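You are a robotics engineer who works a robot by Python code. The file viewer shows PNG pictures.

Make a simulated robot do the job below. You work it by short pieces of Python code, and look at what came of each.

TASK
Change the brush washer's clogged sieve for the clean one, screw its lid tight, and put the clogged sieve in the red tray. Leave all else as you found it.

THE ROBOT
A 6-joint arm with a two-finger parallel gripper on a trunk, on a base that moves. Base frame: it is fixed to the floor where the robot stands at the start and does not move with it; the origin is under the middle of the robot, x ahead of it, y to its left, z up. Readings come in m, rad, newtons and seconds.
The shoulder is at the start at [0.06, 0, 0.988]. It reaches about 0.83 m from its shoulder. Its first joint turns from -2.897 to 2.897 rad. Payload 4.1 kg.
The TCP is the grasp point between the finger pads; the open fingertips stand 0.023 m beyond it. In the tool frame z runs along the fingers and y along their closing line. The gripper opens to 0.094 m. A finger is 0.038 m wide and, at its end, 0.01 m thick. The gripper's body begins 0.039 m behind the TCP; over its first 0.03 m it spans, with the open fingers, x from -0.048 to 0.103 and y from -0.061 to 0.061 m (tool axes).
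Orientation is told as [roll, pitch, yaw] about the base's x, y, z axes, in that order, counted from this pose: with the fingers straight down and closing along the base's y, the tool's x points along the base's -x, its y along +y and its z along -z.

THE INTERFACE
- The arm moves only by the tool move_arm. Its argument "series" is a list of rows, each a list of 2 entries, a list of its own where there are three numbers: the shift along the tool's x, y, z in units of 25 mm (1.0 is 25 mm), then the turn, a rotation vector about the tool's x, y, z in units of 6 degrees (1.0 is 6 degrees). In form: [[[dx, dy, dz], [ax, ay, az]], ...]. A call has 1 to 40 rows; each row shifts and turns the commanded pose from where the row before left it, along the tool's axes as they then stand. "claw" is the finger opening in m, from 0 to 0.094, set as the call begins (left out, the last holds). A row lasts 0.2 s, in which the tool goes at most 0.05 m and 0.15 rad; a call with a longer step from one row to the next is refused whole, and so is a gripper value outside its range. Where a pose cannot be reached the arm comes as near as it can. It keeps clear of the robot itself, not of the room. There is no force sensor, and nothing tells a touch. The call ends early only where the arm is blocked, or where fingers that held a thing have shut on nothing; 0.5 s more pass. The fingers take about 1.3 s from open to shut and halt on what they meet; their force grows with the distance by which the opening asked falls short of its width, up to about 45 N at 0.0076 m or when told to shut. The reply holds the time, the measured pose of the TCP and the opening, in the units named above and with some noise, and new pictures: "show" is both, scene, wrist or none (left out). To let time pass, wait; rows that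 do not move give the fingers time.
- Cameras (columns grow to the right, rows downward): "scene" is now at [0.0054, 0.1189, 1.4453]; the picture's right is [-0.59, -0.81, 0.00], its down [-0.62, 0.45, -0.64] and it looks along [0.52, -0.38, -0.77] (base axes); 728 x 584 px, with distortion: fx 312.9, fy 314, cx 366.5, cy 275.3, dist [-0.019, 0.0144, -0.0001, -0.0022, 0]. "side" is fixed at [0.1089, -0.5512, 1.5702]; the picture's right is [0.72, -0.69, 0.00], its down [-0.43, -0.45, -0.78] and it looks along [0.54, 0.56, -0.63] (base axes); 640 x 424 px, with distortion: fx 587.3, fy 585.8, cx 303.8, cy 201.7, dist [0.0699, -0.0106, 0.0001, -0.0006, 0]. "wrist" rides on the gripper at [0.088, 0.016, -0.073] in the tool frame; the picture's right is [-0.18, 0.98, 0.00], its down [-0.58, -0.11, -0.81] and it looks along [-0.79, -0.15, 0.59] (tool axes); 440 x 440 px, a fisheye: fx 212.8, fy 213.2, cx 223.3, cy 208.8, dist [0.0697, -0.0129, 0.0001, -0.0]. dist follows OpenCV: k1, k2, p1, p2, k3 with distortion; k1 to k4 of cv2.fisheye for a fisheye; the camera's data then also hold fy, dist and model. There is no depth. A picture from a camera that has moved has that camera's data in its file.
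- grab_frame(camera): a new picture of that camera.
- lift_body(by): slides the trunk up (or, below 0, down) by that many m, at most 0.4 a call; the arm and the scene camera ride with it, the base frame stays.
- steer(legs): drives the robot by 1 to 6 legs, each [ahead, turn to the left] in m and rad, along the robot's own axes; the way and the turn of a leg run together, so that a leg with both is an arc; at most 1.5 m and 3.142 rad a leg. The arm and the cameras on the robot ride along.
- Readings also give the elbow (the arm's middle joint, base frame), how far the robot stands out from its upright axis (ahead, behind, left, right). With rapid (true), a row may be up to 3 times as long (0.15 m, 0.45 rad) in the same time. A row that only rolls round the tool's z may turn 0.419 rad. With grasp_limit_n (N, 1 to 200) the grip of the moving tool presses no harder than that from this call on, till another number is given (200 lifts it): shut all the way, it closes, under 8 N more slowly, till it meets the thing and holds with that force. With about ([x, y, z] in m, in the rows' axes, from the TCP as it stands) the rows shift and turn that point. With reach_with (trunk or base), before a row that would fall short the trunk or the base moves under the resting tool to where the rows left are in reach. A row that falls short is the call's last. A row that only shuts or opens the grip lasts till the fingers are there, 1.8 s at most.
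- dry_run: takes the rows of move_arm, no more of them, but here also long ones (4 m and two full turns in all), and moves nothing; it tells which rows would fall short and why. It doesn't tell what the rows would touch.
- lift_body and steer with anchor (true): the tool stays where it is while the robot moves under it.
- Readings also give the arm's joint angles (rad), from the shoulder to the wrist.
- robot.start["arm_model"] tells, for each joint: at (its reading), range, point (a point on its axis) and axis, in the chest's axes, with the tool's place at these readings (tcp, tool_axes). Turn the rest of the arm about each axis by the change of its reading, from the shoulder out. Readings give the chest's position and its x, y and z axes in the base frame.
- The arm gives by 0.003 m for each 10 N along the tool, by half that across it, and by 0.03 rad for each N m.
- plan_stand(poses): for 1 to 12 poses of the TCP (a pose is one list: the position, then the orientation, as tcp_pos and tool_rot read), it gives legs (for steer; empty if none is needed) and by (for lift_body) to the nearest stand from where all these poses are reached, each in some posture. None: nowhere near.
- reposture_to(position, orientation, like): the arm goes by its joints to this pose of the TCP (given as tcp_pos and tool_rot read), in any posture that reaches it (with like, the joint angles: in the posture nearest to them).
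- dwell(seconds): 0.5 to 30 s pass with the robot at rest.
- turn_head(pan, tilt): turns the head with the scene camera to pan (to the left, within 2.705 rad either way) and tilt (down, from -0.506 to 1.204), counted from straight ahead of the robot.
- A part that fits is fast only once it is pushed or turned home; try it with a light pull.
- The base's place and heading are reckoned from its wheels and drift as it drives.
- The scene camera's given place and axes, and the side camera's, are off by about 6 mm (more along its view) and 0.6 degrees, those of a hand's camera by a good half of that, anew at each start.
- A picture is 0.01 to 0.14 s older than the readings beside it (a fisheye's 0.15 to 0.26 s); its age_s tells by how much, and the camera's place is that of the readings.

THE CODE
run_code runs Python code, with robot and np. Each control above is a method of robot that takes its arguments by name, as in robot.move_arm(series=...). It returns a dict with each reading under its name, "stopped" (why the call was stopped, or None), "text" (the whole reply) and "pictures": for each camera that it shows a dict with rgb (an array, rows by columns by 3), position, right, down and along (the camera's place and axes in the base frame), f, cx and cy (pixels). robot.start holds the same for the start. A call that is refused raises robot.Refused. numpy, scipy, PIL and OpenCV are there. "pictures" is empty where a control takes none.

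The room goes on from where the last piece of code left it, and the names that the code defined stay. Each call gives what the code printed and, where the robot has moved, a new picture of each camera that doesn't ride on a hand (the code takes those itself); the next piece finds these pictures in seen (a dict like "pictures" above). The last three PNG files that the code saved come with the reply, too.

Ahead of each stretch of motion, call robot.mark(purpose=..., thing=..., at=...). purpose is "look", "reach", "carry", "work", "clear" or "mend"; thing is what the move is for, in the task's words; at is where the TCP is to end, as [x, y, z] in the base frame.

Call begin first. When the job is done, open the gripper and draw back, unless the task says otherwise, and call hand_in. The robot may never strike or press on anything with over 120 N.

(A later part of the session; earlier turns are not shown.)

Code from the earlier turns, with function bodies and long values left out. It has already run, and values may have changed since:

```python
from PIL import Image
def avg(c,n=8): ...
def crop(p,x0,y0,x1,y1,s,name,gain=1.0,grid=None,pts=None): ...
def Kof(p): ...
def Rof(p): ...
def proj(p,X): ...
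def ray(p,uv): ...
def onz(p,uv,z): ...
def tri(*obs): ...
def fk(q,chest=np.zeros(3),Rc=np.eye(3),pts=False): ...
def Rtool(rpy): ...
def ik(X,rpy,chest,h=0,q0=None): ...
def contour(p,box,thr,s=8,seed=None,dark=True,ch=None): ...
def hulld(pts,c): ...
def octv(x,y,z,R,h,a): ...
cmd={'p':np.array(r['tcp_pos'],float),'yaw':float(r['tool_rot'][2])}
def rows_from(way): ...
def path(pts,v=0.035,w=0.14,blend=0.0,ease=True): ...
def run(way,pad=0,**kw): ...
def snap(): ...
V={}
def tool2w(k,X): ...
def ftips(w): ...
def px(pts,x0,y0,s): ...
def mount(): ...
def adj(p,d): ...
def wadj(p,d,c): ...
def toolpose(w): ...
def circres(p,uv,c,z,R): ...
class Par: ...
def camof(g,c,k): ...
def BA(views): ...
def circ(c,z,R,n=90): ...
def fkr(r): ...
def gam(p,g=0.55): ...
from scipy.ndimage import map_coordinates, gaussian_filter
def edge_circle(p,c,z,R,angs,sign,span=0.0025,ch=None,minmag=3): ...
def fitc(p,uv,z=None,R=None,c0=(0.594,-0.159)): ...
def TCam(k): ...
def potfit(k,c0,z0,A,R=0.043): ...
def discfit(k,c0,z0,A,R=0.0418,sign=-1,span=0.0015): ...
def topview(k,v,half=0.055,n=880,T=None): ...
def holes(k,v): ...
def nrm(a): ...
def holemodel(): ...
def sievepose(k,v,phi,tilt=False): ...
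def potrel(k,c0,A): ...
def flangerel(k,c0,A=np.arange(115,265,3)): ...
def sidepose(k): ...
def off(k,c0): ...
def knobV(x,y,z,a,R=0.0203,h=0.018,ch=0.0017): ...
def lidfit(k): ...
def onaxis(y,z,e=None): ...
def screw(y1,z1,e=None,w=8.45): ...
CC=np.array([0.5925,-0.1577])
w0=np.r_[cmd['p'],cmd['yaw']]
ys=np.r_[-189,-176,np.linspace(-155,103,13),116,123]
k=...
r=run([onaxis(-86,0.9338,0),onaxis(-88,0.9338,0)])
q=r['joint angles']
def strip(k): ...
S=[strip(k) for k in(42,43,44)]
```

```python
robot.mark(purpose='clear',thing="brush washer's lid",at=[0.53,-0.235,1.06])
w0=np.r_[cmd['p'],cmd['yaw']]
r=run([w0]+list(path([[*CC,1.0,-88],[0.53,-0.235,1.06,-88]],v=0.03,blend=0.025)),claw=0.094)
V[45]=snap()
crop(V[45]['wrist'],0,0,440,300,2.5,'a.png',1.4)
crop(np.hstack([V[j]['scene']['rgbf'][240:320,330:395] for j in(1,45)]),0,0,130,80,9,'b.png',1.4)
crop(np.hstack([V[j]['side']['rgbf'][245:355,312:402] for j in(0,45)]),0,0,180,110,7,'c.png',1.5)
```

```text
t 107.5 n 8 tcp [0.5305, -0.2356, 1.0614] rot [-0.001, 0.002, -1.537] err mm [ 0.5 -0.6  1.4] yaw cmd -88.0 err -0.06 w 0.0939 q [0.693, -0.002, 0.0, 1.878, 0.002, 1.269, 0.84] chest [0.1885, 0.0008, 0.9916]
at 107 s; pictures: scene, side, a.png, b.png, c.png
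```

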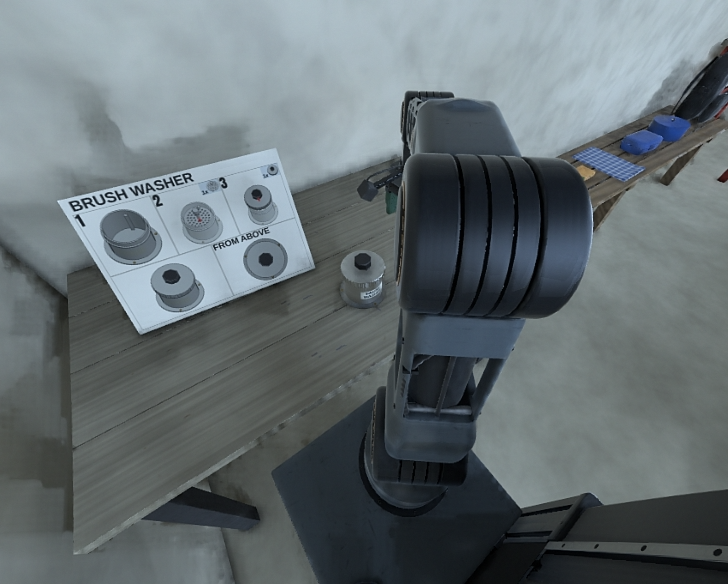

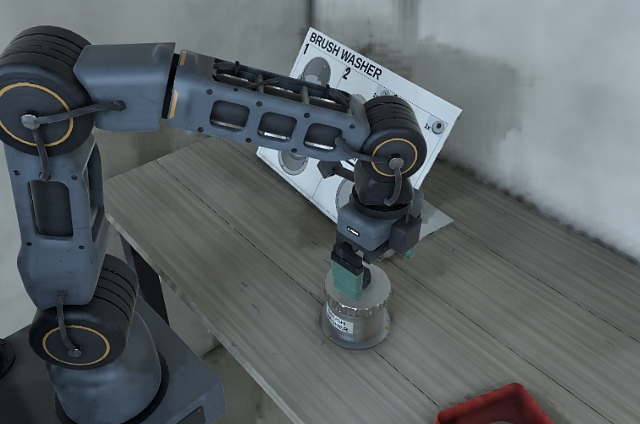

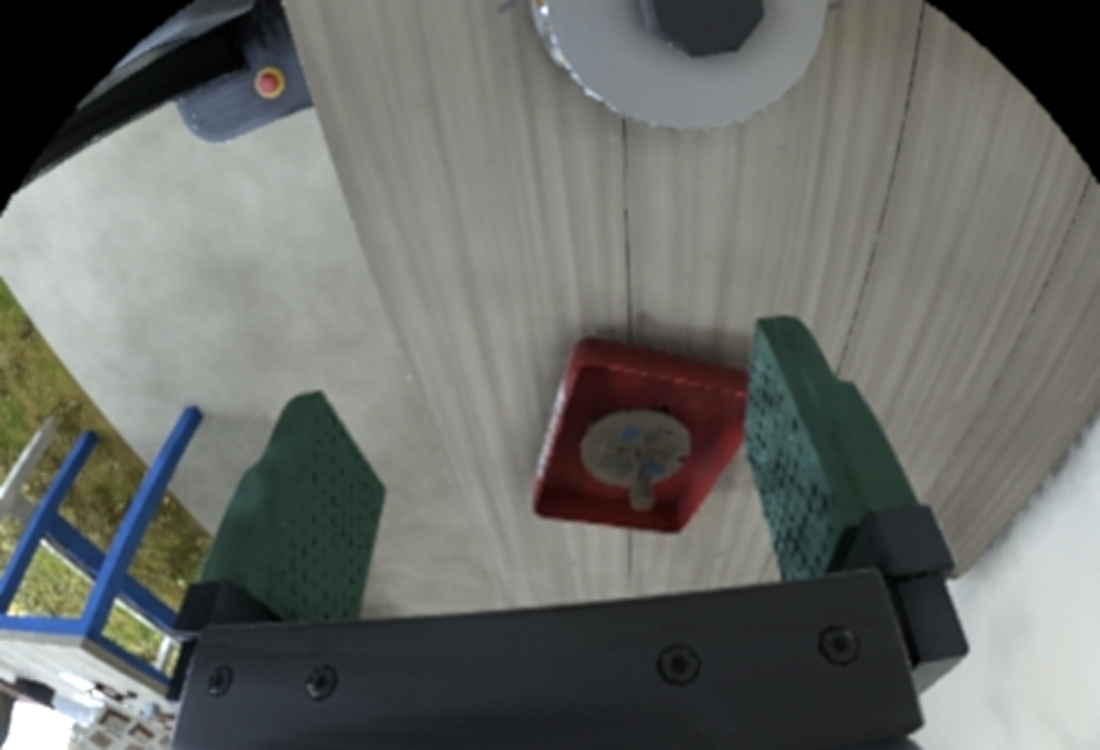

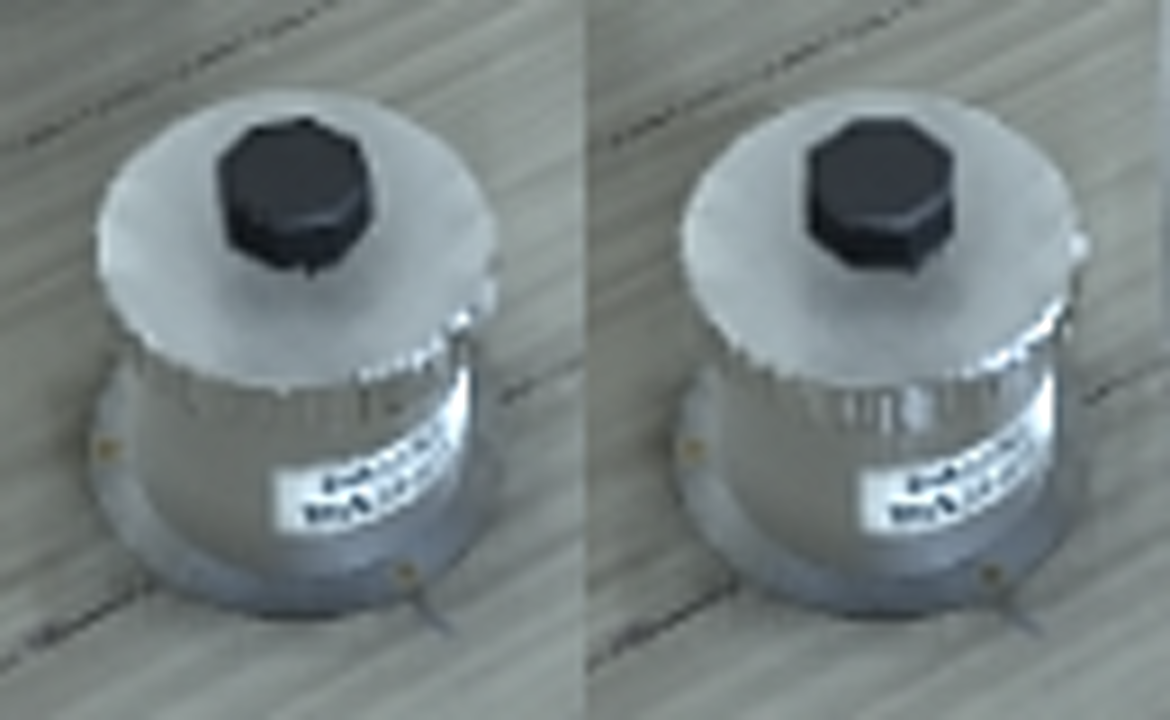

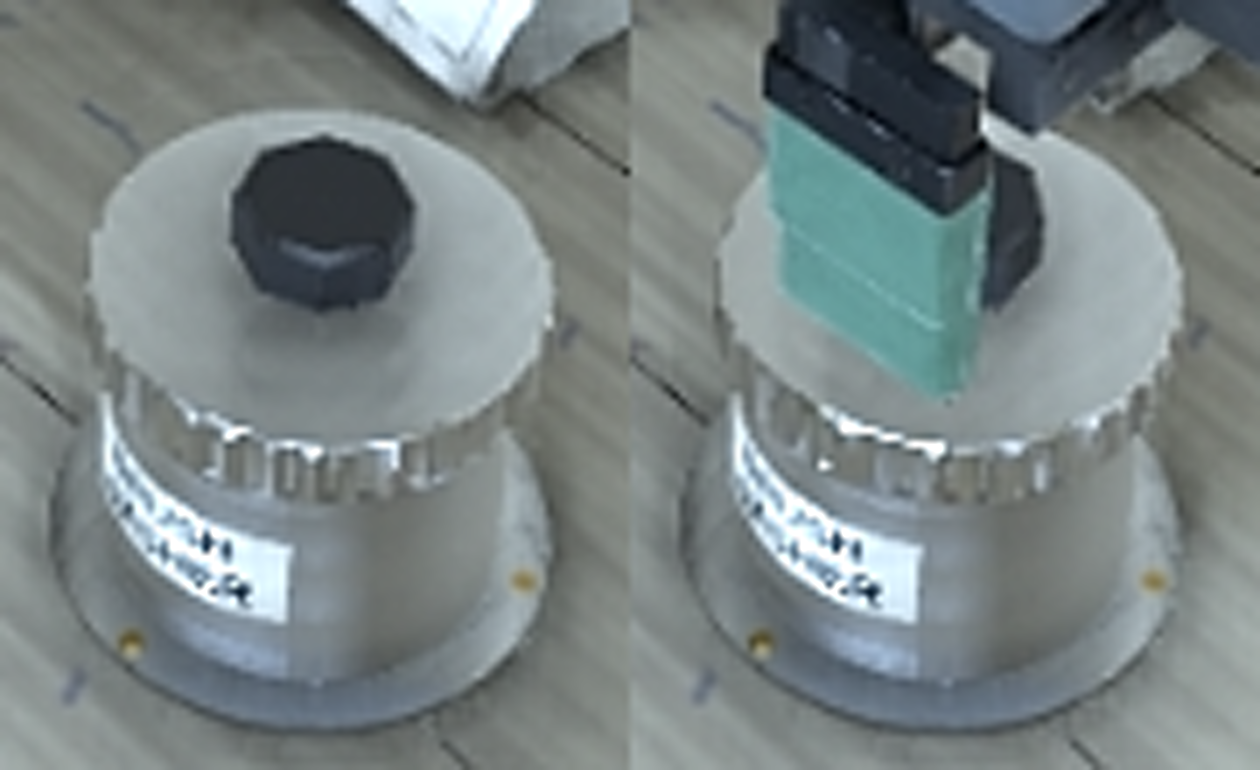

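Request:
hand_in()

```text
Handed in.
```

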